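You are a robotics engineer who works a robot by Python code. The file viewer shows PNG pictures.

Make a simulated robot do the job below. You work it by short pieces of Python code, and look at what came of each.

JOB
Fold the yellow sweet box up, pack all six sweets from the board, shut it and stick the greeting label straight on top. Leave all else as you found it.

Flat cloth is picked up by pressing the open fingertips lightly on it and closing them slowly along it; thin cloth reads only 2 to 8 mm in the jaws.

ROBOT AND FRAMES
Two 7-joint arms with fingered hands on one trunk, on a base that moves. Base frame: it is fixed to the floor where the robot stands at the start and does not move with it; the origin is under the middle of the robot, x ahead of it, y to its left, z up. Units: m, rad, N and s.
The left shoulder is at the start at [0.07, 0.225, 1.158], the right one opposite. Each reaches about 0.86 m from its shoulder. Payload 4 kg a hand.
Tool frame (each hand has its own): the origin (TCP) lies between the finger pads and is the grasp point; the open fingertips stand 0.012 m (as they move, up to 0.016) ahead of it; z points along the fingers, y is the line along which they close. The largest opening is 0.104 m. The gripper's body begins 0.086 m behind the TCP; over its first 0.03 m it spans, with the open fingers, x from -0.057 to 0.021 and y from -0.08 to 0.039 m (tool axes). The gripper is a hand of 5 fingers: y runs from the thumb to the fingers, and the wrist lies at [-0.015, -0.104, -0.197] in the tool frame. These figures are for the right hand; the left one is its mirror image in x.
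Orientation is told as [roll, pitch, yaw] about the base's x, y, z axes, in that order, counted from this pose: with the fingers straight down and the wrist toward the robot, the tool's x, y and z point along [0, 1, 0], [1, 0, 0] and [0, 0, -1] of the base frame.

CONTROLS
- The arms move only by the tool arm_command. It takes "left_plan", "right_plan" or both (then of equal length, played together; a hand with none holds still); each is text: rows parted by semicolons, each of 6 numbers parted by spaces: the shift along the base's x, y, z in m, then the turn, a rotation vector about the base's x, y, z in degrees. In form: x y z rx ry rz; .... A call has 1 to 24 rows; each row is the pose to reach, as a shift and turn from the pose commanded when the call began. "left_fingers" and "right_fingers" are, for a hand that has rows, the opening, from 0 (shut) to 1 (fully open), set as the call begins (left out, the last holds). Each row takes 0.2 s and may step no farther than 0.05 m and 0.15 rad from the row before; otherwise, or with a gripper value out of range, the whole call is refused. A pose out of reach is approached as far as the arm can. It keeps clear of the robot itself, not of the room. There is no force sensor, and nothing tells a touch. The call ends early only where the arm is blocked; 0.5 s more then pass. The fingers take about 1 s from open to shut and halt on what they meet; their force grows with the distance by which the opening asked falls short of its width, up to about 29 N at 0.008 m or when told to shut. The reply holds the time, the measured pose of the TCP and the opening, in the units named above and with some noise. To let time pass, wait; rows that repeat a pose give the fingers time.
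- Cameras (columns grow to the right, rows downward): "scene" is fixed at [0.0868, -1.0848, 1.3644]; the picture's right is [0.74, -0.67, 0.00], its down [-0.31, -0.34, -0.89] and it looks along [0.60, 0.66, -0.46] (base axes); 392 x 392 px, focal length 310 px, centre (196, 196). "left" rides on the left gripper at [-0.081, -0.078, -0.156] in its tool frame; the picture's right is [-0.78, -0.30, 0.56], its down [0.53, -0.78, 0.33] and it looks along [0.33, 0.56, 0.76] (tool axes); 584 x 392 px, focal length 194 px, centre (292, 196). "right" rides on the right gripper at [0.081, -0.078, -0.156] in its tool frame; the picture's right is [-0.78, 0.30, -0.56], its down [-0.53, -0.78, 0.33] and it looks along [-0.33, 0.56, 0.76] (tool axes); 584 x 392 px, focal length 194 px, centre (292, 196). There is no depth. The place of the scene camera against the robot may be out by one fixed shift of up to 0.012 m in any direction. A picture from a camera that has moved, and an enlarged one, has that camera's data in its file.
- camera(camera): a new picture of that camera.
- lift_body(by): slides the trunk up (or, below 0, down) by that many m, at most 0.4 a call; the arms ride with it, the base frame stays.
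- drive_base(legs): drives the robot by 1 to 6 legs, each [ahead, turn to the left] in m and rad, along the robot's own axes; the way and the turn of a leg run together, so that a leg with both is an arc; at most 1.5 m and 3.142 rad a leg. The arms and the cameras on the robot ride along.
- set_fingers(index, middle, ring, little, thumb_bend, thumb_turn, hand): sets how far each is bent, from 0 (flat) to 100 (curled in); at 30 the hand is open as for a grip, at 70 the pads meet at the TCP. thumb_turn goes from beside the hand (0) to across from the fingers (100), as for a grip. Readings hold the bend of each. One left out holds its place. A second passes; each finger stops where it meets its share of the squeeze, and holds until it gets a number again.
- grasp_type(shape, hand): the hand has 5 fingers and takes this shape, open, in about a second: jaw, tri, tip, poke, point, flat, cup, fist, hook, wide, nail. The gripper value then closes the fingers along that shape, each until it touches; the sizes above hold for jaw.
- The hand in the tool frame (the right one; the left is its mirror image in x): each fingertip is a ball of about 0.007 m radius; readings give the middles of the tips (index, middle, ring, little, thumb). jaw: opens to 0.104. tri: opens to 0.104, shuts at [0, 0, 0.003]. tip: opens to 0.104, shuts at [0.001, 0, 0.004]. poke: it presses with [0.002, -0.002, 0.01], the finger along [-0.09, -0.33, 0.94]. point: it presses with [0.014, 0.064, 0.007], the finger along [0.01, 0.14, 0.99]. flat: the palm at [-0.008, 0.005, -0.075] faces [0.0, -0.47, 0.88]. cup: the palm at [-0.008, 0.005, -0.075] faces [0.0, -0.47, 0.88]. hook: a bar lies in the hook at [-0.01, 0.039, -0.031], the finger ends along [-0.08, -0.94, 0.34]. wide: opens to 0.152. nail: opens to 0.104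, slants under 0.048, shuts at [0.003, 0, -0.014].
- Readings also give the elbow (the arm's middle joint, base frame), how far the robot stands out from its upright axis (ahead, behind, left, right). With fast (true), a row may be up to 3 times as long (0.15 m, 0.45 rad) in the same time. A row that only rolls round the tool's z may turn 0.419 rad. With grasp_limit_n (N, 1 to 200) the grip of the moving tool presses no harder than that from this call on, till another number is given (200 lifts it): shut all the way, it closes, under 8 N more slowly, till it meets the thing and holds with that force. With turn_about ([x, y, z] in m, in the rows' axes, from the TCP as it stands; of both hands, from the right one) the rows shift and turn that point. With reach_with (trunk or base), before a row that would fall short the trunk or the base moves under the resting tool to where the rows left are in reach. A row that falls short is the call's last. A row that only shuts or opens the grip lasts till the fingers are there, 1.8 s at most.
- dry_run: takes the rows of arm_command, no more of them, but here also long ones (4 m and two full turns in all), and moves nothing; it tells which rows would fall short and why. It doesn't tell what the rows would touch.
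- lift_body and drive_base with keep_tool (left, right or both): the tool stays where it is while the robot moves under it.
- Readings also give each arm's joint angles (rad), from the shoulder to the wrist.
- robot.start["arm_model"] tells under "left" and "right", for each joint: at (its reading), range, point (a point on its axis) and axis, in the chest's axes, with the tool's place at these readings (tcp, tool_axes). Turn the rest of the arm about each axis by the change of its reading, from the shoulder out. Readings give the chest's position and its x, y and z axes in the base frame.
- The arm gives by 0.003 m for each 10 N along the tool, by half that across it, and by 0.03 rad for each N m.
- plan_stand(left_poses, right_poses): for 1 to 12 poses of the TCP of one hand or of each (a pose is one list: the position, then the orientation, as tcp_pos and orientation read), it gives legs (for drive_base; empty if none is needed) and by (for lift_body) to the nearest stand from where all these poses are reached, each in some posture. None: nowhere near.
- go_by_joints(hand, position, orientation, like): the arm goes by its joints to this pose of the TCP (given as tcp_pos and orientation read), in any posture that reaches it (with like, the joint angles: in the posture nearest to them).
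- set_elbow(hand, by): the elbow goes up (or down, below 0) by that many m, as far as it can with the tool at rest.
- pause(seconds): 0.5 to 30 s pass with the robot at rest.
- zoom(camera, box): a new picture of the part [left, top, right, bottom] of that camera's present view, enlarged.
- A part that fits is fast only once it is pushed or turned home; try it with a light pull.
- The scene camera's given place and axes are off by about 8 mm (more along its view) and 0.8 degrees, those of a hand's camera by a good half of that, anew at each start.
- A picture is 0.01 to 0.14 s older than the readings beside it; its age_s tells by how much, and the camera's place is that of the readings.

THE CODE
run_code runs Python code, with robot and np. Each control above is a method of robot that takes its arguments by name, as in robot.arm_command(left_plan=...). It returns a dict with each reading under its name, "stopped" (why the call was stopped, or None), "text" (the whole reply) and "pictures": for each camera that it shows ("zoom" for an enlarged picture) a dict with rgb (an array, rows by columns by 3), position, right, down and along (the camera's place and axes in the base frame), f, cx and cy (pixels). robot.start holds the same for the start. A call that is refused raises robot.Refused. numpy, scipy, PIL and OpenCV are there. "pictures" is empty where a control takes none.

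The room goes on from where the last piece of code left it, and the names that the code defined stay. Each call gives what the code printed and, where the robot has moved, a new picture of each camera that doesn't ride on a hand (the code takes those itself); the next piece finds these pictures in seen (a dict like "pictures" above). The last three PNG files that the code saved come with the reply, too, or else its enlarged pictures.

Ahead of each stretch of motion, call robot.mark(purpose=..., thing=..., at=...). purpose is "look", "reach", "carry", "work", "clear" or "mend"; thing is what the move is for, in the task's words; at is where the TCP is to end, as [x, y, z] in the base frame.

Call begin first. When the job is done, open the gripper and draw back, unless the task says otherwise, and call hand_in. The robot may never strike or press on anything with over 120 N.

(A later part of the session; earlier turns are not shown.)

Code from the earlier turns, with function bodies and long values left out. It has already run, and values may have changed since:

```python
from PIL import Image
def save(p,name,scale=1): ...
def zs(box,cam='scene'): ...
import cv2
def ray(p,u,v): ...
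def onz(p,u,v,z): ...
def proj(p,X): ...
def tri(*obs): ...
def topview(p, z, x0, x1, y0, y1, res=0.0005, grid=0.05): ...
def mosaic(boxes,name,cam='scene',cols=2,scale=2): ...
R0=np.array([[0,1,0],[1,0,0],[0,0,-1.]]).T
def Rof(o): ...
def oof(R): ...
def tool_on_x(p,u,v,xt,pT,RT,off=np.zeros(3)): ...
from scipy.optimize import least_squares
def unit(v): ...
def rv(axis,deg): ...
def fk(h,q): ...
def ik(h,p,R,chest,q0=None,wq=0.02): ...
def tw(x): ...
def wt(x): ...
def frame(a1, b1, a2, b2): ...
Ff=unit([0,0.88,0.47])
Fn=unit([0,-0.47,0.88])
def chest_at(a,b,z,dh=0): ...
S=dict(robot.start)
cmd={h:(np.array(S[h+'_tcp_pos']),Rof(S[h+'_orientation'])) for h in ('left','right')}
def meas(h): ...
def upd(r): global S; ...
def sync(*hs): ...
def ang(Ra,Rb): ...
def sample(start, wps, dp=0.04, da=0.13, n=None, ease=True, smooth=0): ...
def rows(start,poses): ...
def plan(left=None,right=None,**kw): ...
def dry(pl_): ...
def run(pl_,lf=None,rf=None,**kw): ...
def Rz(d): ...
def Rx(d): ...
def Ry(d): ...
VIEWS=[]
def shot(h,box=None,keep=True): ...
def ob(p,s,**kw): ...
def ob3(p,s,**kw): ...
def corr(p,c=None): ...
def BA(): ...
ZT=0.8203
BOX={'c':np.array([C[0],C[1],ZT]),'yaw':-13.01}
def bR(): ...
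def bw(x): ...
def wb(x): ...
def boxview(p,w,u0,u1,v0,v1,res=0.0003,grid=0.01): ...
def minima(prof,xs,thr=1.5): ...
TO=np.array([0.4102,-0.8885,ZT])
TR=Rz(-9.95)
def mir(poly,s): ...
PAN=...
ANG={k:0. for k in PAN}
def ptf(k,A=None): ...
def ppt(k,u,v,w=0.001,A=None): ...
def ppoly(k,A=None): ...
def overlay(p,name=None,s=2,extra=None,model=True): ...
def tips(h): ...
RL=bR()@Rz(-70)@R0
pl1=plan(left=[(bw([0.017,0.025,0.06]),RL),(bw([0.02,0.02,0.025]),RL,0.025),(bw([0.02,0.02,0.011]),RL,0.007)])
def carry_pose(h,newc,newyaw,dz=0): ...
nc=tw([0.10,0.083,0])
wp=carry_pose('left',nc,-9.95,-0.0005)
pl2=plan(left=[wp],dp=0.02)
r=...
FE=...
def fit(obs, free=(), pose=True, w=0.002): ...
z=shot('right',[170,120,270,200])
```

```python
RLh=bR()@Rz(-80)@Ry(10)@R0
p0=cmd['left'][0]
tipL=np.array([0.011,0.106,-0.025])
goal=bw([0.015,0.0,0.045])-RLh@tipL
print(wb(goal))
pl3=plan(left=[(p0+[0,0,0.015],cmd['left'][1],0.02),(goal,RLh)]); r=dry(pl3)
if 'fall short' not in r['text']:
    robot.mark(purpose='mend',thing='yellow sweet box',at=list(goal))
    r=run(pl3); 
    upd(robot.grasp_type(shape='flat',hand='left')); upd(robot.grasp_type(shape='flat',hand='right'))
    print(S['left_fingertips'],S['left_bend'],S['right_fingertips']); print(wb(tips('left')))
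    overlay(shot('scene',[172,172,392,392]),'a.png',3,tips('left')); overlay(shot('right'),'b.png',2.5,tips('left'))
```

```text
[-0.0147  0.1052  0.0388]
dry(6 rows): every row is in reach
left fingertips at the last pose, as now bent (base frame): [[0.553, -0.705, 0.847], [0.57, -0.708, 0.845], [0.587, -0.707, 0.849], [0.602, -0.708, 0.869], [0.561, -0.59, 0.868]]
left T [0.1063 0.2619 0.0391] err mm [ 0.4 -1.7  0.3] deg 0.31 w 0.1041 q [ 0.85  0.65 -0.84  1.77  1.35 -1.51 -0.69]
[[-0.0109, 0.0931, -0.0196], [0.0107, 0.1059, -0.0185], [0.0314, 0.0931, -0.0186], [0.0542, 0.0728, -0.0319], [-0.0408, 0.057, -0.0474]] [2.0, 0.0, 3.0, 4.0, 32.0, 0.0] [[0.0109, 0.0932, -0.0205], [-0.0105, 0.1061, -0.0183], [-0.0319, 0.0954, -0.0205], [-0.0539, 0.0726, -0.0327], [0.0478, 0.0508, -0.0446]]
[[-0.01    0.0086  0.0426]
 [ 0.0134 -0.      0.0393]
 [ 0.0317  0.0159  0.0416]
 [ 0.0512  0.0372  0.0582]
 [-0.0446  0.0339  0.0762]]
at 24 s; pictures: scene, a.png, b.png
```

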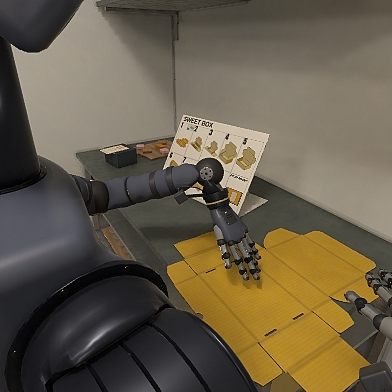

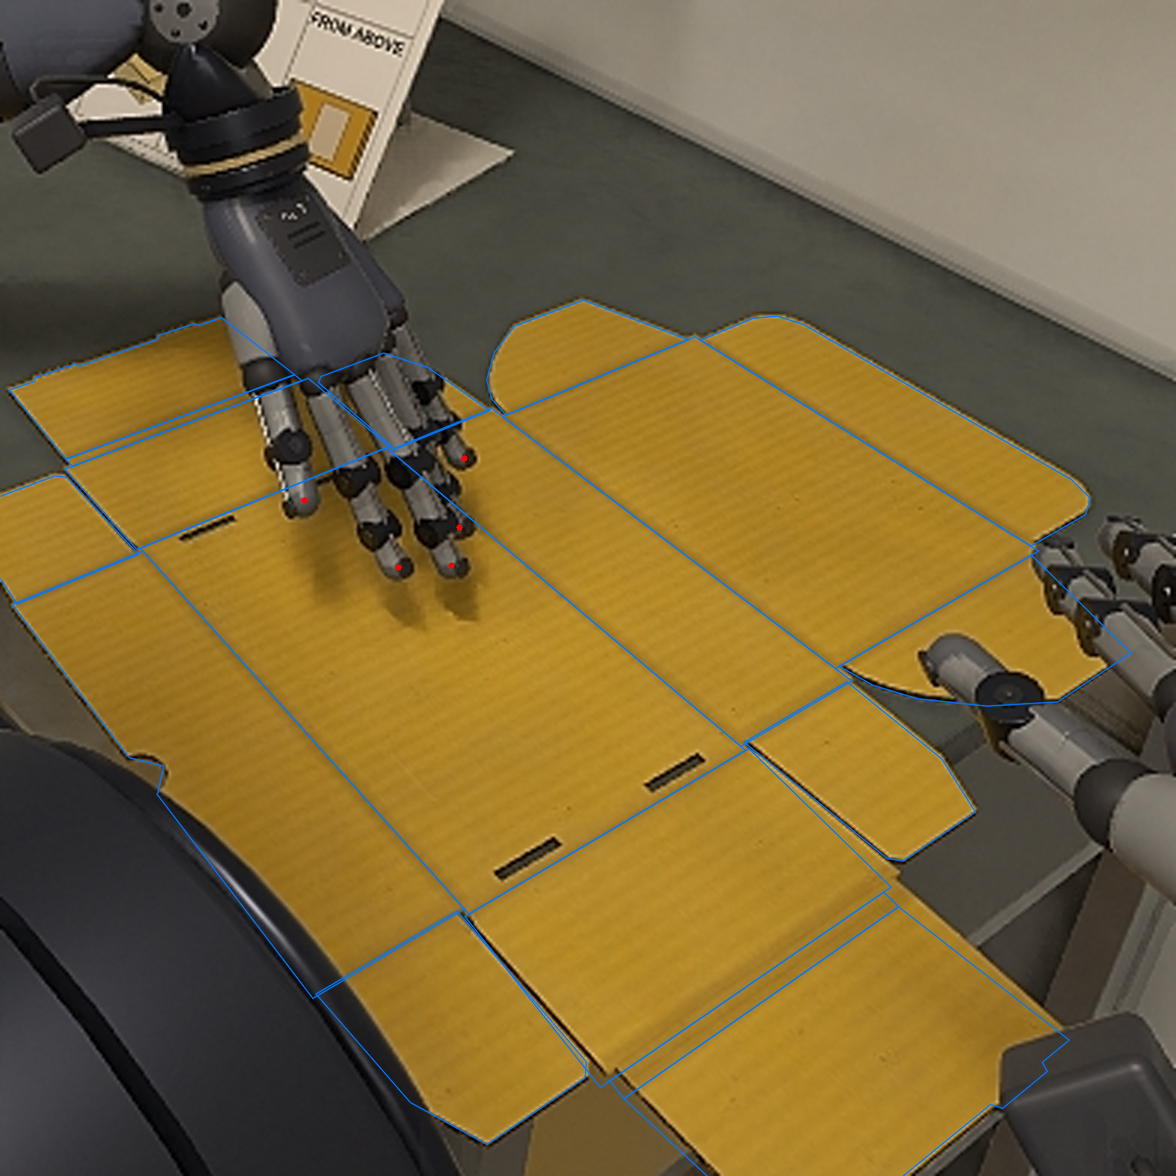

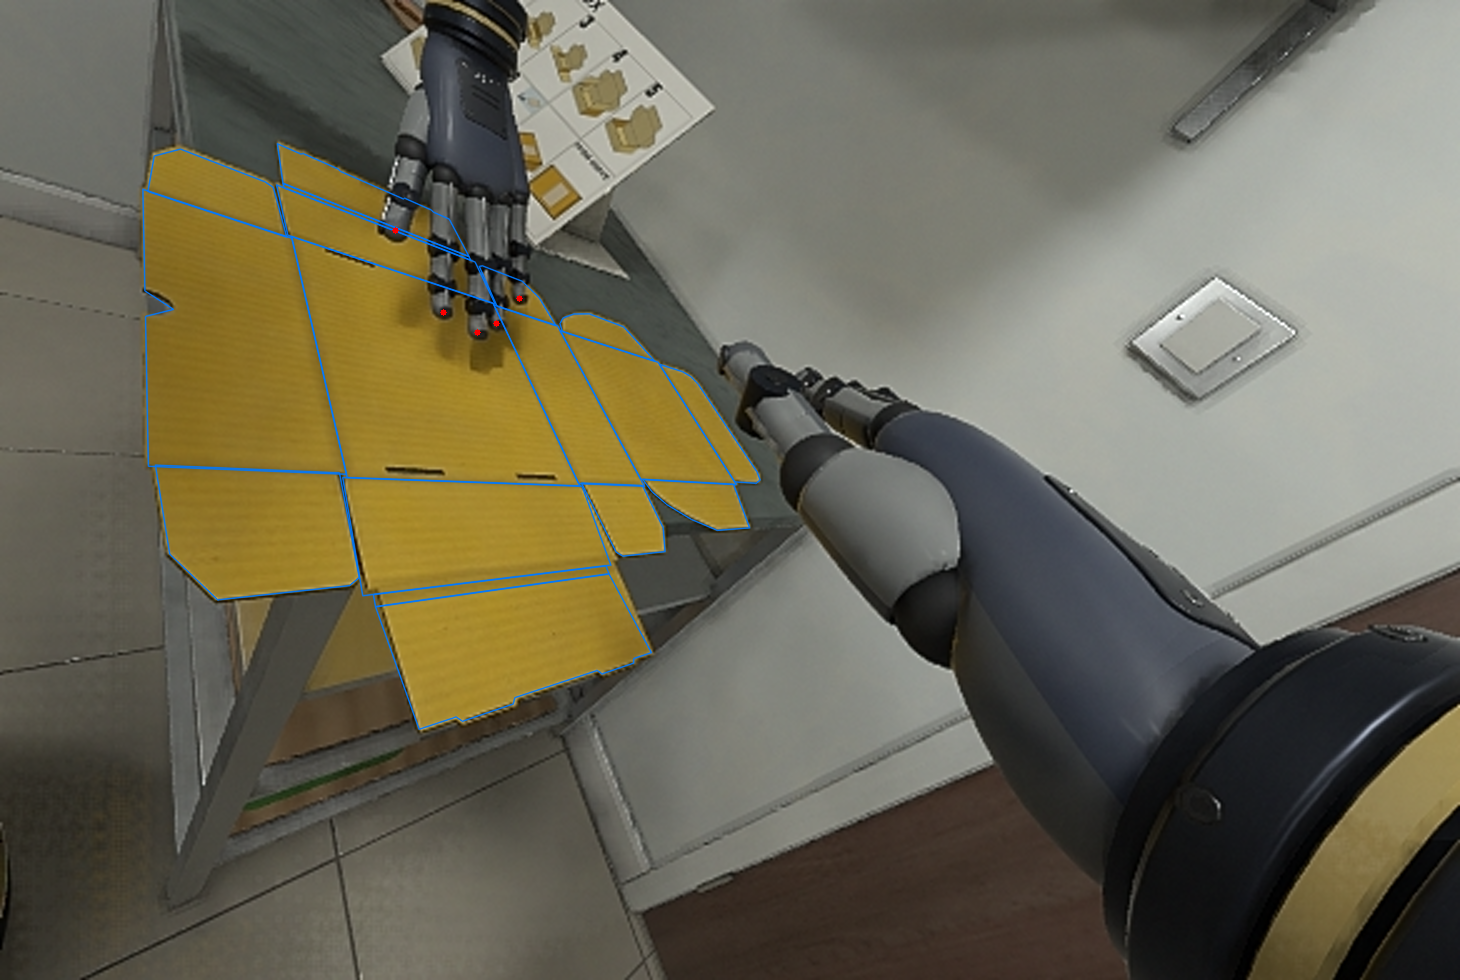

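```python
ANG['outR']=-1; ANG['inR']=0
tipL=np.array([0.0107,0.1059,-0.0185]); tipR=np.array([-0.0105,0.1061,-0.0183])
def tp(tip,pt,R,step=None):
    o=(np.asarray(pt)-R@tip,R); return o if step is None else o+(step,)
RLh=bR()@Rz(-85)@Ry(5)@R0
a1=tp(tipL,bw([0.036,0.0,0.016]),RLh,0.02); a2=tp(tipL,bw([0.036,0.0,0.005]),RLh,0.006)
robot.mark(purpose='reach',thing='yellow sweet box',at=list(a2[0]))
run(plan(left=[a1,a2])); print(S['left_fingertips'],S['left_bend']); print(wb(tips('left')))
nc=tw([0.103,0.085,0]); wp=carry_pose('left',nc,-9.95)
# right hand ready pose in front of the front wall
def flatR(h,f,n): return frame(Ff,f,Fn,n)
RF0=TR@flatR('right',[np.cos(np.radians(45)),np.sin(np.radians(45)),0.08],[0,0,-1])
g=tp(tipR,tw([-0.10,0.0,0.06]),RF0)
ch=(np.array(S['chest position']),np.array(S['chest axes']).T)
print(wt(cmd['right'][0]),wt(g[0]),np.degrees(ang(cmd['right'][1],RF0)))
for pt in ([-0.10,0,0.06],[-0.07,0.02,-0.02],[-0.03,0.03,-0.012],[0.05,0.03,0.05]):
    q,e,ea,pts=ik('right',*tp(tipR,tw(pt),RF0),ch,S['right_joint angles']); print(np.round(q,2),round(e,4),round(ea,1),wt(pts[3]),wt(pts[5]))
```

```text
left T [ 0.1367  0.2627 -0.0037] err mm [-0.  -1.2  0.5] deg 0.46 w 0.0 q [ 0.81  0.59 -0.84  1.56  1.4  -1.43 -0.95]
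[[-0.0109, 0.0931, -0.0196], [0.0105, 0.1067, -0.0201], [0.0318, 0.0954, -0.0192], [0.0552, 0.0734, -0.0323], [-0.0408, 0.057, -0.0474]] [2.0, 0.0, 1.0, 2.0, 32.0, 0.0]
[[ 0.0134  0.0096  0.0081]
 [ 0.036  -0.002   0.0077]
 [ 0.0562  0.0112  0.0078]
 [ 0.0775  0.034   0.0228]
 [-0.0195  0.0405  0.0386]]
[ 0.1077 -0.1355  0.1493] [-0.1636 -0.0487 -0.0127] 8.438264406906328
[-1.13 -0.38  0.43  2.46  1.54 -1.21 -1.7 ] 0.0083 2.5 [-0.54   -0.075   0.1909] [-0.2765 -0.2071  0.0928]
[-1.   -0.38  0.33  2.21  1.45 -1.08 -1.85] 0.0 0.0 [-0.5171 -0.07    0.1554] [-0.2603 -0.1769  0.017 ]
[-0.91 -0.3   0.25  2.24  1.35 -0.98 -1.68] 0.0 0.0 [-0.5037 -0.0939  0.1295] [-0.2203 -0.1669  0.025 ]
[-0.7  -0.04  0.15  2.38  1.07 -0.9  -1.11] 0.0 0.0 [-0.4507 -0.167   0.0733] [-0.1403 -0.1669  0.0871]
at 25 s; pictures: scene
```

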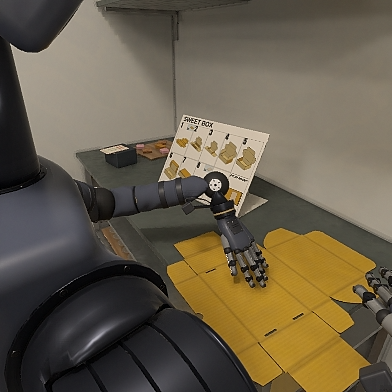

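```python
wp=carry_pose('left',nc,-9.95,-0.002); mid=(cmd['left'][0]*0.85+wp[0]*0.15); mid[2]=wp[0][2]
robot.mark(purpose='carry',thing='yellow sweet box',at=list(wp[0]))
run(plan(left=[(mid,cmd['left'][1],0.008),wp],dp=0.018)); BOX['c']=nc; BOX['yaw']=-9.95
print(S['left_fingertips'],S['left_bend']); print(wb(tips('left')))
MCP=np.array([[0.008,0.024,-0.076],[-0.010,0.029,-0.078],[-0.027,0.027,-0.078],[-0.042,0.020,-0.076],[0.002,-0.028,-0.090]])
L1=[0.043,0.050,0.046,0.036,0.042]; L2=[0.044,0.047,0.044,0.037,0.058]
def handspheres(h,ft=None):
    ft=np.array(S[h+'_fingertips'] if ft is None else ft,float).copy()
    if h=='left': ft[:,0]*=-1
    out=[]
    def cap(nm,a,b,ra,rb,n):
        for t in np.linspace(0,1,n): out.append((nm,np.array(a)*(1-t)+np.array(b)*t,ra*(1-t)+rb*t))
    for i,nm in enumerate(['ind','mid','ring','lit','thumb']):
        d=ft[i]-MCP[i]; L=np.linalg.norm(d); e=d/L
        x=np.clip((L**2+L1[i]**2-L2[i]**2)/(2*L),-L1[i],L1[i]); hh=np.sqrt(max(L1[i]**2-x*x,0))
        if i<4: n=unit(np.cross(e,[1,0,0]))
        else:
            n=np.array([0.3,-1,-0.3]); n=unit(n-e*(n@e)); hh=min(hh,0.012)
        pip=MCP[i]+e*x+n*hh
        cap(nm+'1',MCP[i],pip,0.0095 if i<4 else 0.014,0.0085 if i<4 else 0.011,5); cap(nm,pip,ft[i],0.0085 if i<4 else 0.010,0.0075,7)
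        if i<4: cap('palm',MCP[i]+[0,-0.006,-0.006],[-0.015+(MCP[i][0]+0.017)*0.5,-0.04,-0.118],0.013,0.018,6)
    cap('cuff',[-0.015,-0.058,-0.136],[-0.015,-0.104,-0.197],0.037,0.04,4)
    cap('cam',[0.01,-0.078,-0.16],[0.075,-0.086,-0.165],0.008,0.008,4); out.append(('cam',np.array([0.086,-0.086,-0.167]),0.022))
    N=[o[0] for o in out]; X=np.array([o[1] for o in out]); r=np.array([o[2] for o in out])
    if h=='left': X[:,0]*=-1
    return np.array(N),X,r
def dpoly(Xl,poly):
    P2=np.array(poly); a=P2; b=np.roll(P2,-1,0); q=Xl[:,None,:2]
    t=np.clip(((q-a)*(b-a)).sum(-1)/((b-a)**2).sum(-1),0,1); d=np.linalg.norm(q-(a+t[...,None]*(b-a)),axis=-1).min(1)
    ins=np.array([cv2.pointPolygonTest((P2*1e4).astype(np.float32),(float(x*1e4),float(y*1e4)),False)>0 for x,y in Xl[:,:2]])
    return np.hypot(np.where(ins,0,d),Xl[:,2]-0.001)-0.001
def clear(h,pose,A=None,ft=None,thr=0.006,other=None,skip=()):
    N,X,r=handspheres(h,ft); W=pose[0]+X@pose[1].T; Xb=wb(W); out=[]
    for k in PAN:
        if k in skip: continue
        R,t=ptf(k,A); d=dpoly((Xb-t)@R,PAN[k][3])-r; i=d.argmin()
        if d[i]<thr: out.append('%s-%s %.0f'%(N[i],k,d[i]*1000))
    T_=(W-TO)@TR; lo=np.array([0,0,-0.03]); hi=np.array([0.6,1.43,0]); dd=np.maximum(np.maximum(lo-T_,T_-hi),0)
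    d=np.linalg.norm(dd,axis=1)-r; i=d.argmin()
    if d[i]<thr: out.append('%s-TABLE %.0f'%(N[i],d[i]*1000))
    if other is not None:
        h2='left' if h=='right' else 'right'; N2,X2,r2=handspheres(h2); W2=other[0]+X2@other[1].T
        D=np.linalg.norm(W[:,None]-W2[None],axis=-1)-r[:,None]-r2[None]; i,j=np.unravel_index(D.argmin(),D.shape)
        if D[i,j]<thr+0.008: out.append('%s-OTHER %s %.0f'%(N[i],N2[j],D[i,j]*1000))
    return ', '.join(out)
def drawhand(im,p,h,s,pose=None):
    c=corr(p); N,X,r=handspheres(h); pose=pose or meas(h); W=pose[0]+X@pose[1].T
    for w,rr in zip(W,r):
        z=(w-c['position'])@c['along']
        if z>0.03: cv2.circle(im,tuple(np.round(proj(c,w)*s).astype(int)),int(rr/z*c['f']*s),(0,255,0),1)
    return im
a=shot('scene',[172,172,392,392]); Image.fromarray(drawhand(overlay(a,None,3),a,'left',3)).save('a.png'); overlay(shot('right'),'b.png',2.5,tips('left'))
```

```text
left T [ 0.1183  0.1909 -0.0033] err mm [-0.7  0.1  2.9] deg 0.91 w 0.0 q [ 0.8   0.49 -0.9   1.66  1.3  -1.4  -0.77]
[[-0.0116, 0.092, -0.019], [0.0106, 0.1058, -0.0192], [0.0319, 0.0964, -0.0206], [0.0552, 0.0742, -0.0336], [-0.0408, 0.057, -0.0474]] [3.0, 0.0, 0.0, 2.0, 32.0, 0.0]
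[[ 0.0113  0.0121  0.0086]
 [ 0.0346  0.0002  0.008 ]
 [ 0.055   0.0112  0.0103]
 [ 0.0764  0.0342  0.0251]
 [-0.0208  0.0423  0.0393]]
at 27 s; pictures: scene, a.png, b.png
```

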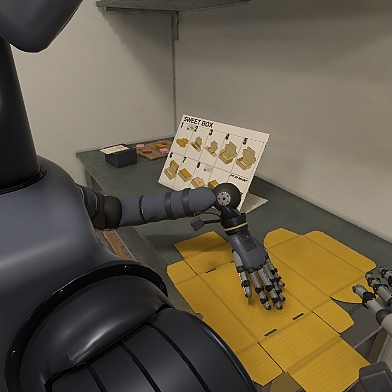

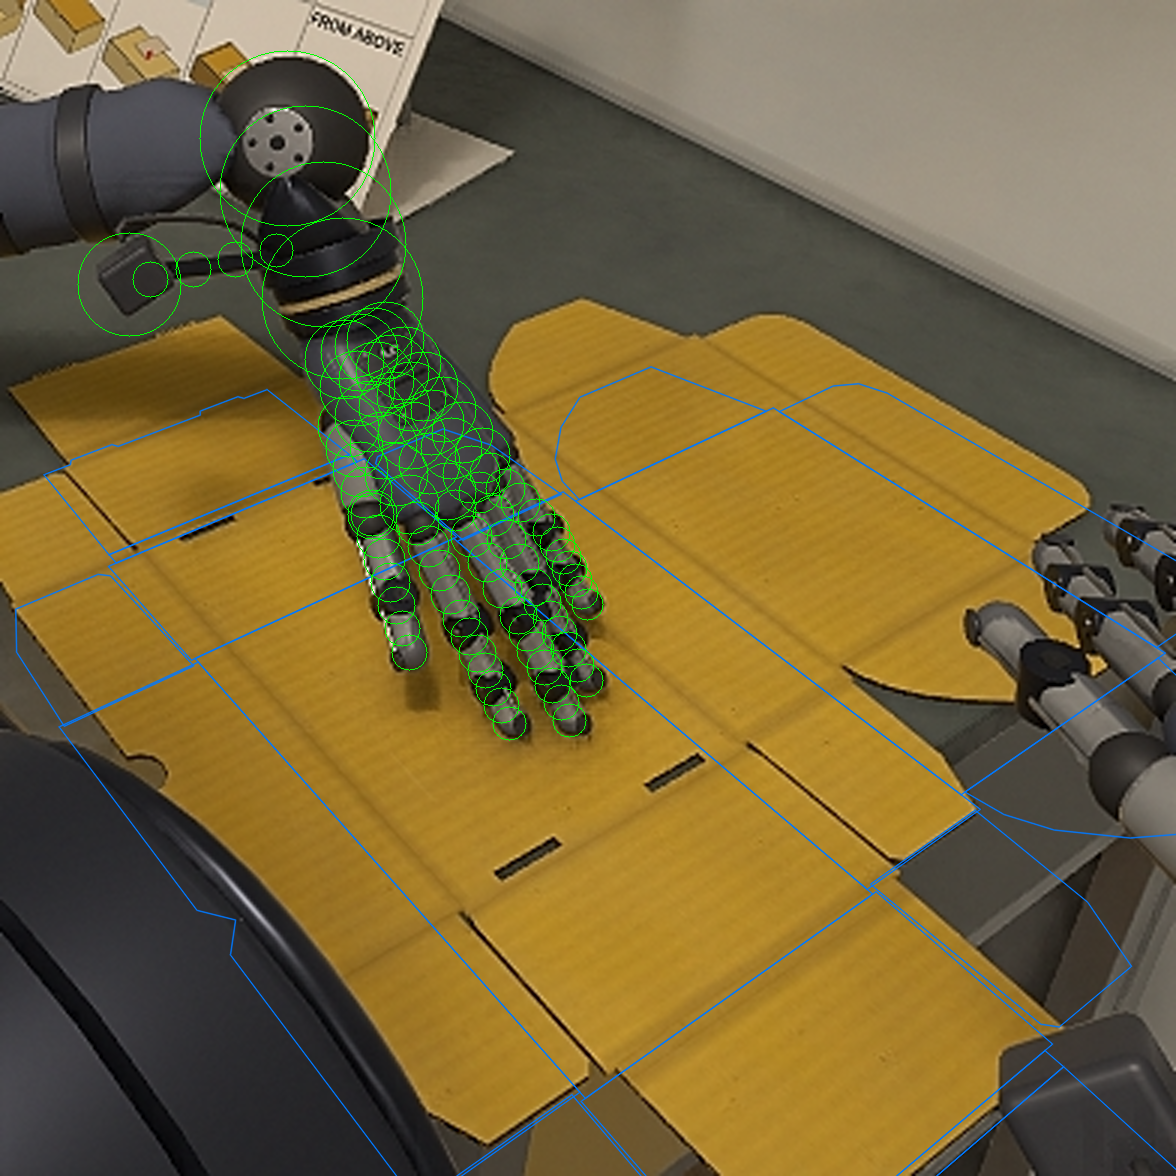

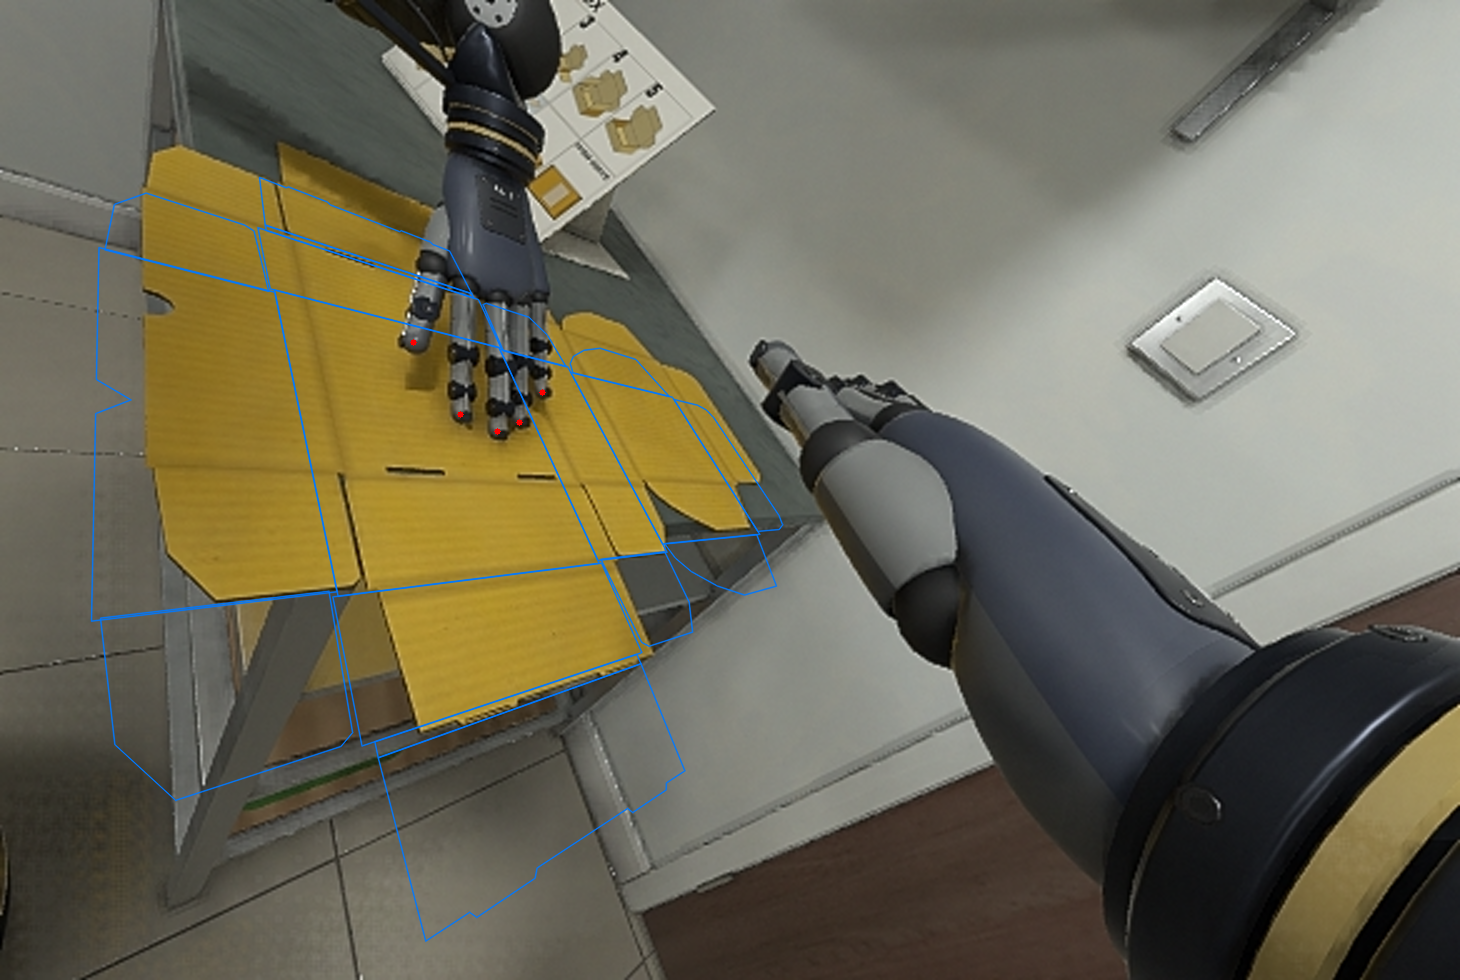

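```python
BOX['c']=tw([0.1194,0.1582,0]); BOX['yaw']=-9.95-0.67
def fdir(yaw,pitch): return np.array([np.cos(np.radians(yaw))*np.cos(np.radians(pitch)),np.sin(np.radians(yaw))*np.cos(np.radians(pitch)),np.sin(np.radians(pitch))])
FT_FLAT={h:np.array(S[h+'_fingertips']) for h in ('left','right')}
print(FT_FLAT['right'])
ringR=np.array([-0.0319,0.0954,-0.0205])
def front_pose(phi,d=0.052,v=-0.075,gap=0.0085):
    R=bR()@Ry(max(phi,0)*0.5)@frame(Ff,fdir(52,6),Fn,[0,0,-1])
    c,s=np.cos(np.radians(phi)),np.sin(np.radians(phi))
    pt=np.array([-0.076-d*c-gap*s,v,0.001+d*s-gap*c])
    return tp(ringR,bw(pt),R)
hold1=tp(tipL,bw([0.043,-0.02,0.003]),bR()@Rz(-88)@Ry(5)@R0)
ch=(np.array(S['chest position']),np.array(S['chest axes']).T); q=S['right_joint angles']
for phi,d in [(-12,0.058),(0,0.058),(10,0.056),(25,0.053),(45,0.052),(70,0.052),(90,0.052),(110,0.052),(125,0.052)]:
    A_=dict(ANG,front=max(phi,0)); ps=front_pose(phi,d)
    q,e,ea,pts=ik('right',*ps,ch,q)
    print(phi,clear('right',ps,A_,other=hold1),'| L:',clear('left',hold1,A_,skip=('base',)),np.round(q,2),round(e,3),wt(pts[3]),wt(pts[5]))
p_in=front_pose(-14,0.058); off=bR()@np.array([-0.035,-0.015,0])
appr=[(p_in[0]+off+bR()@[0,-0.02,0.075],p_in[1]),(p_in[0]+off+[0,0,0.01],p_in[1],0.03),(p_in[0]+off*0.7,p_in[1],0.02),p_in+(0.015,)]
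pc=cmd['left']
pl4=plan(left=[(pc[0]+[0,0,0.012],pc[1],0.01),(hold1[0]+[0,0,0.012],hold1[1],0.02),hold1+(0.004,)],right=appr)
for i in range(len(pl4['right'])): print(i,clear('right',pl4['right'][i],other=pl4['left'][i],thr=0.012))
dry(pl4)
```

```text
[[ 0.0109  0.0932 -0.0205]
 [-0.011   0.106  -0.0204]
 [-0.0329  0.0984 -0.0238]
 [-0.0548  0.0725 -0.0336]
 [ 0.0398  0.0573 -0.0477]]
-12 ring-front 4, lit-earFR 2, lit-TABLE 3 | L: ring-back 5, mid-TABLE -4 [-0.83 -0.08 -0.06  2.18  1.22 -0.73 -1.53] 0.0 [-0.4855 -0.1568  0.1023] [-0.1908 -0.1113  0.015 ]
0 ring-front -7, lit-earFR -6 | L: ring-back 5, mid-TABLE -4 [-0.85 -0.08 -0.07  2.22  1.19 -0.74 -1.5 ] 0.0 [-0.4907 -0.1555  0.1075] [-0.1939 -0.1113  0.0268]
10 ring-front -6, lit-earFR -5, lit-TABLE 5 | L: ring-back 5, mid-TABLE -4 [-0.86 -0.13 -0.05  2.31  1.04 -0.84 -1.31] 0.0 [-0.4927 -0.1412  0.1097] [-0.1889 -0.1113  0.0519]
25 ring-front -5, lit-earFR -5 | L: ring-back 5, mid-TABLE -4 [-0.83 -0.19 -0.03  2.41  0.87 -1.02 -1.06] 0.0 [-0.486  -0.121   0.1047] [-0.176  -0.1115  0.0874]
45 ring-front -5, lit-earFR -2 | L: ring-back 5, mid-TABLE -4 [-0.71 -0.24 -0.    2.49  0.75 -1.3  -0.78] 0.005 [-0.4562 -0.1006  0.0818] [-0.1486 -0.1136  0.1239]
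70 ring-front -4, lit-earFR 1 | L: ring-back 5, mid-TABLE -4 [-0.41 -0.28  0.06  2.49  0.69 -1.71 -0.45] 0.013 [-0.3752 -0.0775  0.04  ] [-0.0922 -0.1161  0.1622]
90 ring-front -4, lit-earFR 1 | L: ring-back 5, mid-TABLE -4 [-0.21 -0.31  0.08  2.49  0.63 -1.97 -0.22] 0.004 [-0.3144 -0.0598  0.0268] [-0.0607 -0.1133  0.1981]
110 ring-front -3, lit-earFR 1 | L: ring-back 5, mid-TABLE -4 [-0.05 -0.09  0.02  2.42  0.82 -1.99  0.18] 0.0 [-0.2542 -0.1219  0.0096] [-0.0229 -0.1132  0.2168]
125 ring-front -3, lit-earFR 1 | L: ring-back 5, mid-TABLE -4 [ 0.06  0.01 -0.01  2.32  0.96 -1.99  0.37] 0.0 [-0.214  -0.15    0.0108] [ 0.0122 -0.1136  0.2206]
0 
1 
2 
3 
4 
5 
6 
7 
8 
9 
10 ring-front 10
11 ring-front 10
12 ring-front 7, lit-earFR 7, lit-TABLE 10
13 mid-front 5, lit-earFR 4, lit-TABLE 3
dry(14 rows): right hand would fall short: row 3, 4, 5, 6, 7, 8, 9, 10 (row 3: joint 4 at its end (1 is at the shoulder); short by 0.008 m and 0.0 rad; another posture of the arm reaches the last pose; with reach_with the robot looks for a place from which the rows are in reach)
left fingertips at the last pose, as now bent (base frame): [[0.574, -0.765, 0.826], [0.594, -0.782, 0.825], [0.616, -0.775, 0.827], [0.642, -0.758, 0.841], [0.549, -0.728, 0.857]]
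right fingertips at the last pose, as now bent (base frame): [[0.383, -0.771, 0.797], [0.406, -0.78, 0.804], [0.414, -0.803, 0.803], [0.409, -0.836, 0.796], [0.33, -0.779, 0.799]]
at 27 s; pictures: scene
```

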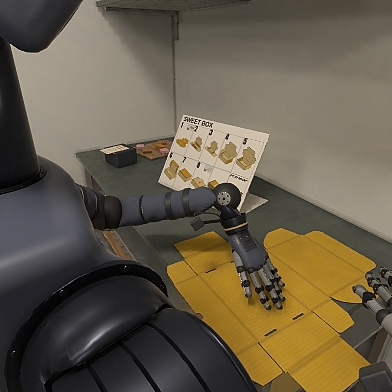

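```python
ringR=FT_FLAT['right'][2]
def front_pose(phi,d=0.052,v=-0.075,gap=0.012):
    R=bR()@Ry(max(phi,0)*0.42)@frame(Ff,fdir(54,12),Fn,[0,0,-1])
    c,s=np.cos(np.radians(phi)),np.sin(np.radians(phi))
    pt=np.array([-0.076-d*c-gap*s,v,0.001+d*s-gap*c])
    return tp(ringR,bw(pt),R)
robot.mark(purpose='reach',thing='front wall of the sweet box',at=list(front_pose(-10,0.06)[0]))
upd(robot.lift_body(by=0.07)); sync()
ch=(np.array(S['chest position']),np.array(S['chest axes']).T); q=S['right_joint angles']
for phi,d in [(-10,0.06),(0,0.058),(10,0.056),(25,0.053),(45,0.052),(70,0.052),(90,0.052),(110,0.052),(125,0.052)]:
    A_=dict(ANG,front=max(phi,0)); ps=front_pose(phi,d)
    q,e,ea,pts=ik('right',*ps,ch,q)
    print(phi,clear('right',ps,A_,other=hold1),np.round(q,2),round(e,3))
p_in=front_pose(-10,0.06); off=bR()@np.array([-0.035,-0.015,0])
appr=[(p_in[0]+off+bR()@[0,-0.02,0.075],p_in[1]),(p_in[0]+off+[0,0,0.01],p_in[1],0.03),(p_in[0]+off*0.7,p_in[1],0.02),p_in+(0.015,)]
pl4=plan(left=[(hold1[0]+[0,0,0.014],hold1[1],0.02),hold1+(0.004,)],right=appr)
print([clear('right',pl4['right'][i],other=pl4['left'][i],thr=0.008) for i in range(len(pl4['right']))])
r=dry(pl4)
if 'fall short' not in r['text']:
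    run(pl4); print(wb(tips('left')),S['left_bend']); print(wt(tips('right')[2]))
    a=shot('scene',[172,172,392,392]); overlay(a,'a.png',3,tips('left')); overlay(shot('left'),'b.png',2.5,tips('right'));overlay(shot('right'),'c.png',2,tips('right'))
```

```text
-10 lit-TABLE 5 [-0.66 -0.38  0.27  1.78  1.43 -1.11 -2.04] 0.0
0 mid-front 1, lit-earFR 5 [-0.68 -0.38  0.26  1.83  1.41 -1.11 -2.01] 0.0
10 mid-front 3, lit-earFR 6, lit-TABLE 6 [-0.71 -0.38  0.23  1.92  1.34 -1.1  -1.87] 0.0
25 ring-front 3, lit-TABLE 3 [-0.74 -0.38  0.2   2.04  1.21 -1.12 -1.64] 0.0
45 ring-front 3 [-0.74 -0.38  0.16  2.17  1.04 -1.18 -1.34] 0.0
70 ring-front 3 [-0.66 -0.38  0.15  2.29  0.86 -1.35 -0.98] 0.0
90 ring-front 3 [-0.53 -0.38  0.16  2.33  0.75 -1.52 -0.74] 0.0
110 ring-front 3 [-0.38 -0.37  0.18  2.31  0.69 -1.68 -0.53] 0.0
125 ring-front 4, lit-earFR 5 [-0.27 -0.36  0.2   2.27  0.67 -1.79 -0.4 ] 0.0
['', '', '', '', '', '', '', '', '', '', '', '', '', '', 'lit-TABLE 5']
dry(15 rows): every row is in reach
left fingertips at the last pose, as now bent (base frame): [[0.574, -0.767, 0.828], [0.593, -0.782, 0.825], [0.618, -0.774, 0.827], [0.642, -0.758, 0.843], [0.55, -0.728, 0.857]]
right fingertips at the last pose, as now bent (base frame): [[0.378, -0.773, 0.794], [0.4, -0.782, 0.803], [0.409, -0.804, 0.8], [0.406, -0.837, 0.791], [0.325, -0.782, 0.791]]
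left T [ 0.1505  0.2428 -0.0033] err mm [ 1.5 -1.8  2.9] deg 0.65 w 0.0 q [ 0.78  0.49 -0.91  1.36  1.37 -1.33 -1.12]
right T [-0.0785  0.0552 -0.1012] err mm [-1.9 -1.2  1.6] deg 0.05 w 0.0 q [-0.66  0.22 -0.27  1.78  2.03 -0.49 -2.18]
[[ 0.0224 -0.0108  0.0109]
 [ 0.0443 -0.0231  0.0086]
 [ 0.0659 -0.0093  0.0088]
 [ 0.0878  0.0108  0.0247]
 [-0.0086  0.0231  0.0396]] [1.0, 0.0, 2.0, 1.0, 32.0, 0.0]
[-0.0163  0.0835 -0.0196]
at 32 s; pictures: scene, a.png, b.png, c.png
```

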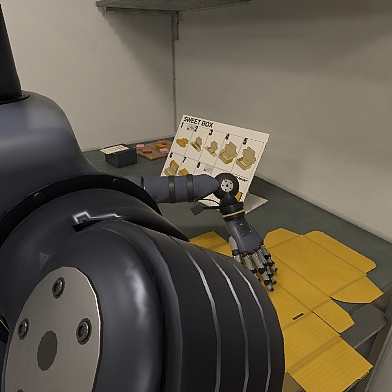

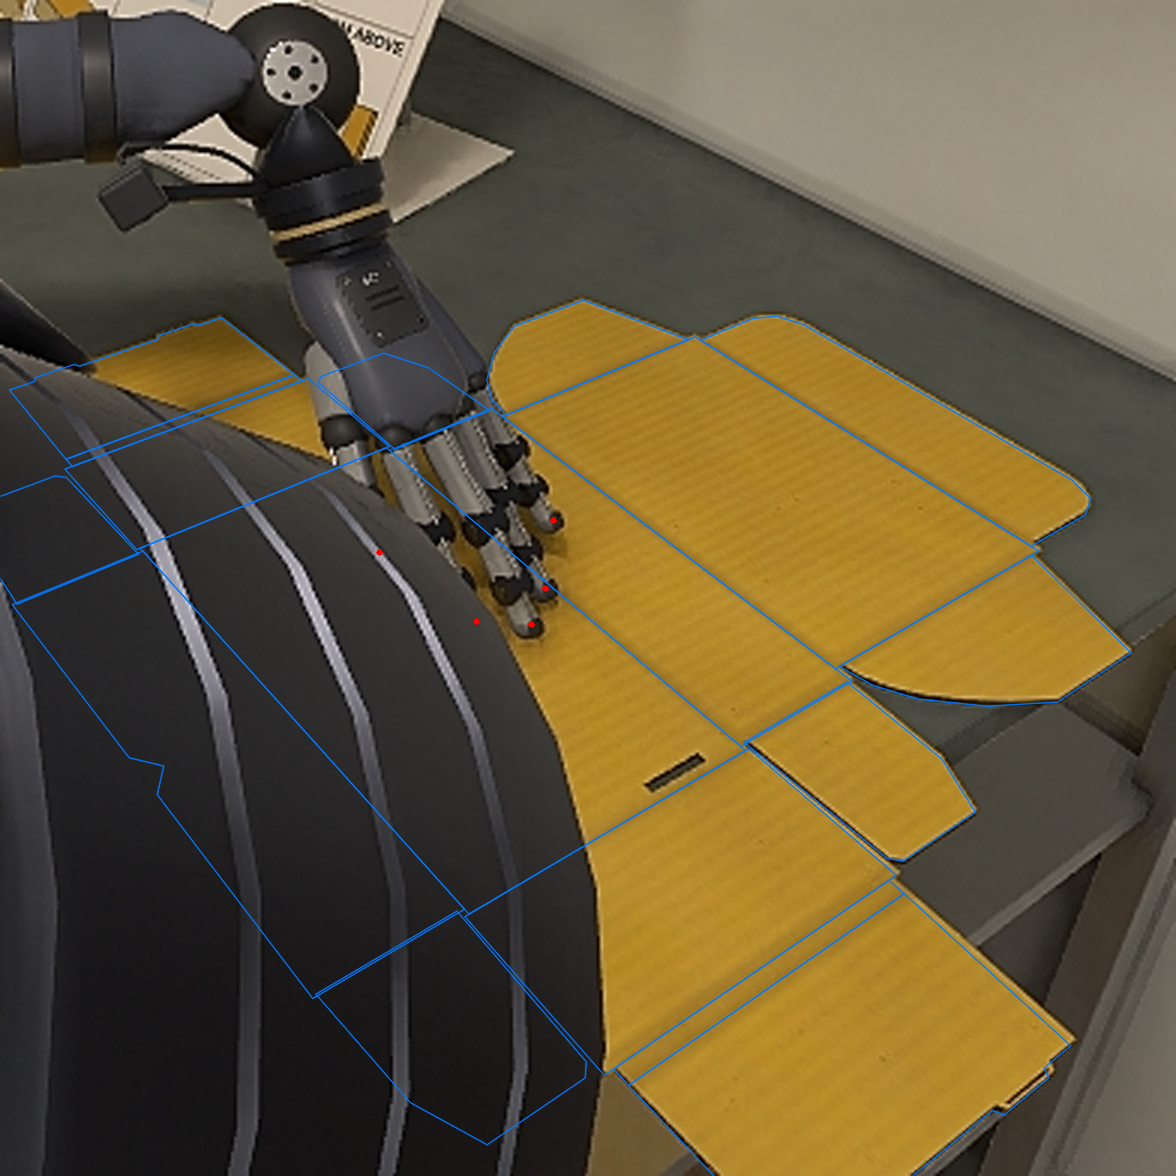

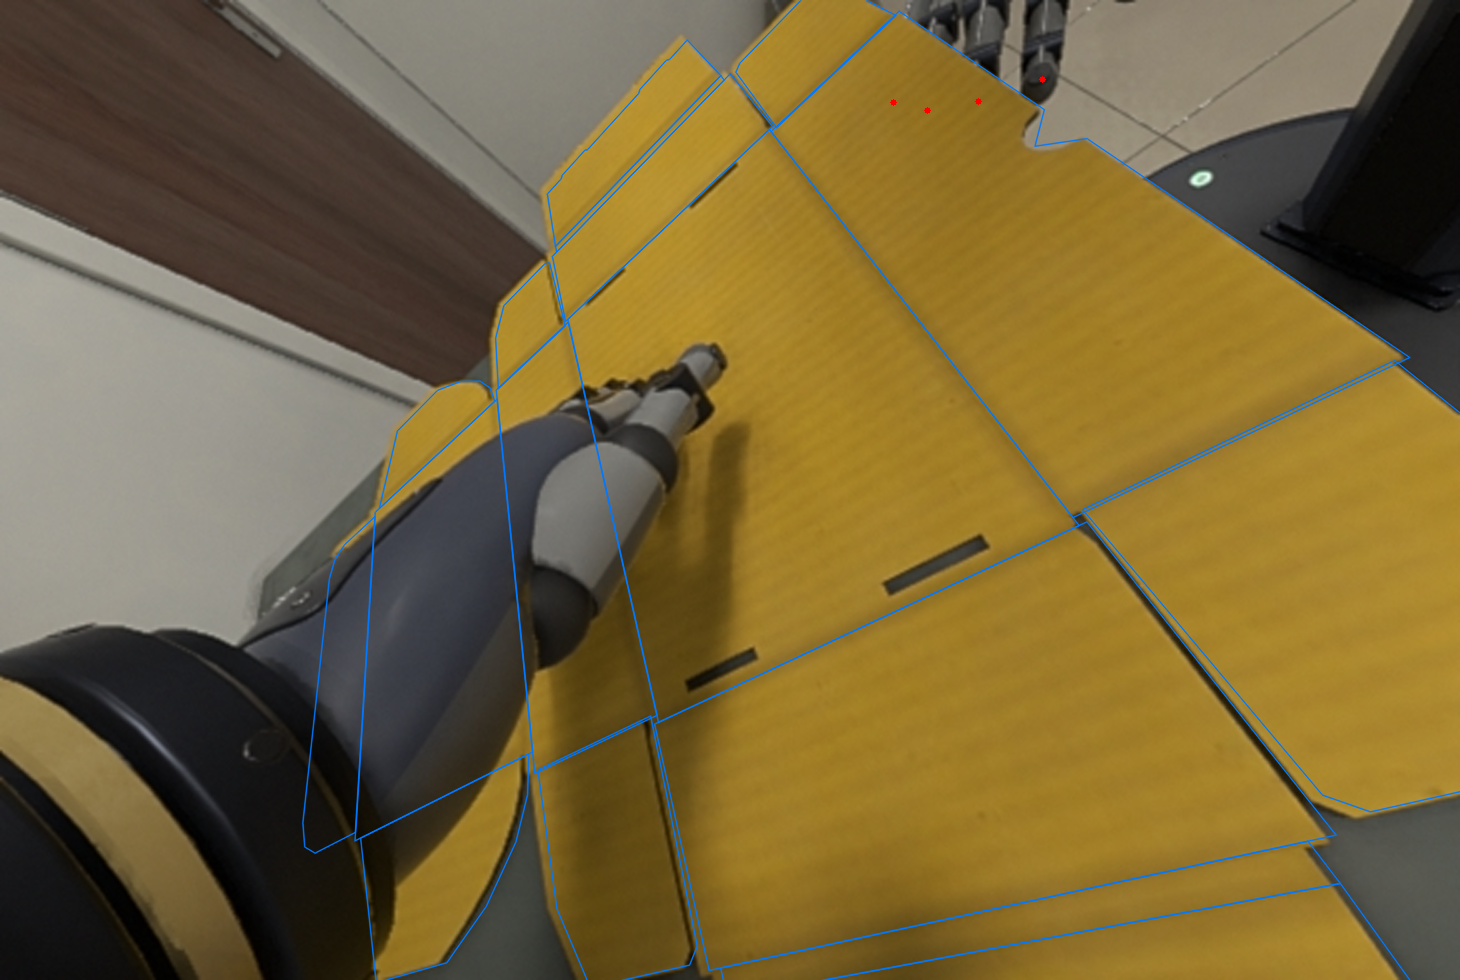

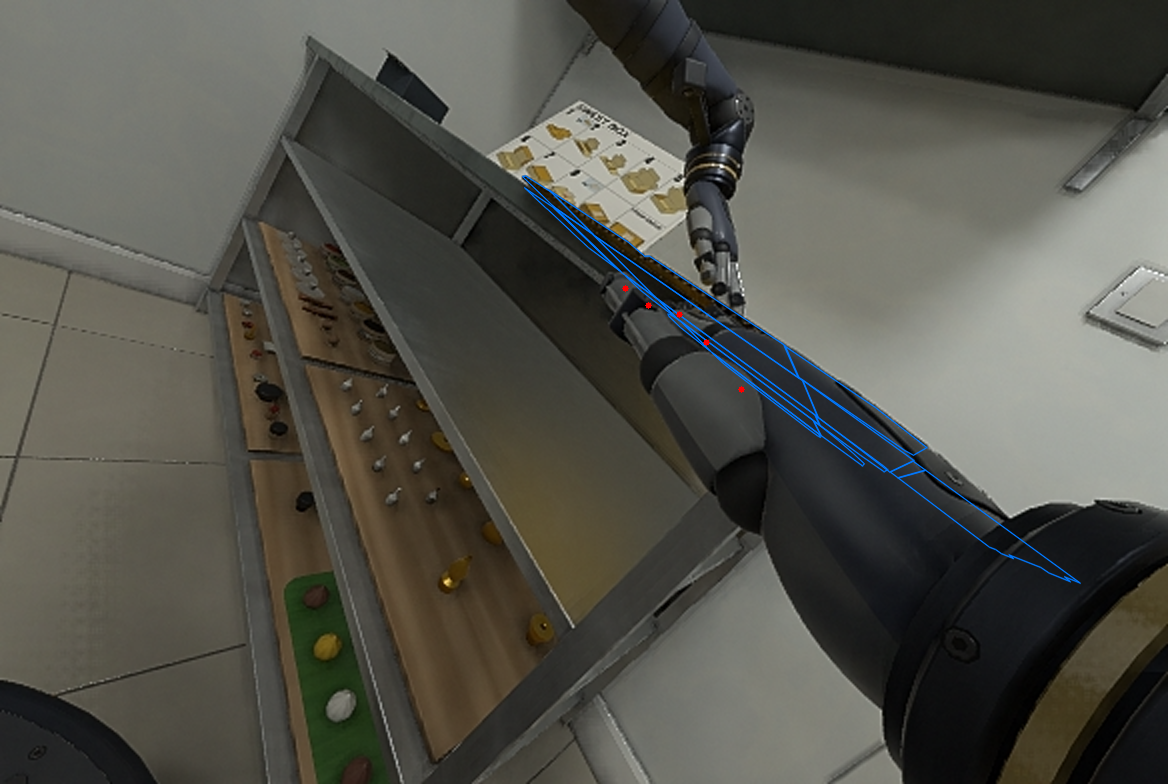

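```python
wps=[front_pose(phi,d,gap=g)+(0.011,) for phi,d,g in [(0,0.06,.012),(10,0.059,.011),(22,0.057,.01),(35,0.055,.009),(50,0.053,.009),(65,0.052,.009),(80,0.052,.009),(95,0.052,.009),(108,0.052,.009),(120,0.052,.009)]]
pl5=plan(right=wps); r=dry(pl5)
if 'fall short' not in r['text']:
    robot.mark(purpose='work',thing='front wall of the sweet box',at=list(wps[-1][0]))
    run(pl5); ANG['front']=120; print(wb(tips('left')),S['left_bend'],S['right_bend']); print(wb(tips('right')))
    overlay(shot('left'),'b.png',2.5,tips('right'));overlay(shot('right'),'c.png',2,tips('right'))
```

```text
dry(17 rows): every row is in reach
right fingertips at the last pose, as now bent (base frame): [[0.46, -0.788, 0.896], [0.48, -0.797, 0.884], [0.483, -0.818, 0.872], [0.472, -0.849, 0.864], [0.423, -0.801, 0.933]]
right T [-0.0495  0.0546  0.0455] err mm [-7.6 -1.4 -0.7] deg 0.21 w 0.0 q [ 1.28  0.98 -2.2   2.29  2.88  0.35 -1.  ]
[[ 0.0289 -0.0183  0.0314]
 [ 0.0504 -0.025   0.0218]
 [ 0.0729 -0.0155  0.0278]
 [ 0.0912  0.01    0.0372]
 [-0.0039  0.0204  0.0517]] [0.0, 0.0, 0.0, 2.0, 32.0, 0.0] [2.0, 1.0, 0.0, 2.0, 70.0, 0.0]
[[-0.0932 -0.0522  0.0742]
 [-0.0738 -0.0562  0.0602]
 [-0.0675 -0.0767  0.05  ]
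 [-0.0693 -0.1098  0.0426]
 [-0.1268 -0.0714  0.1111]]
at 36 s; pictures: scene, b.png, c.png
```

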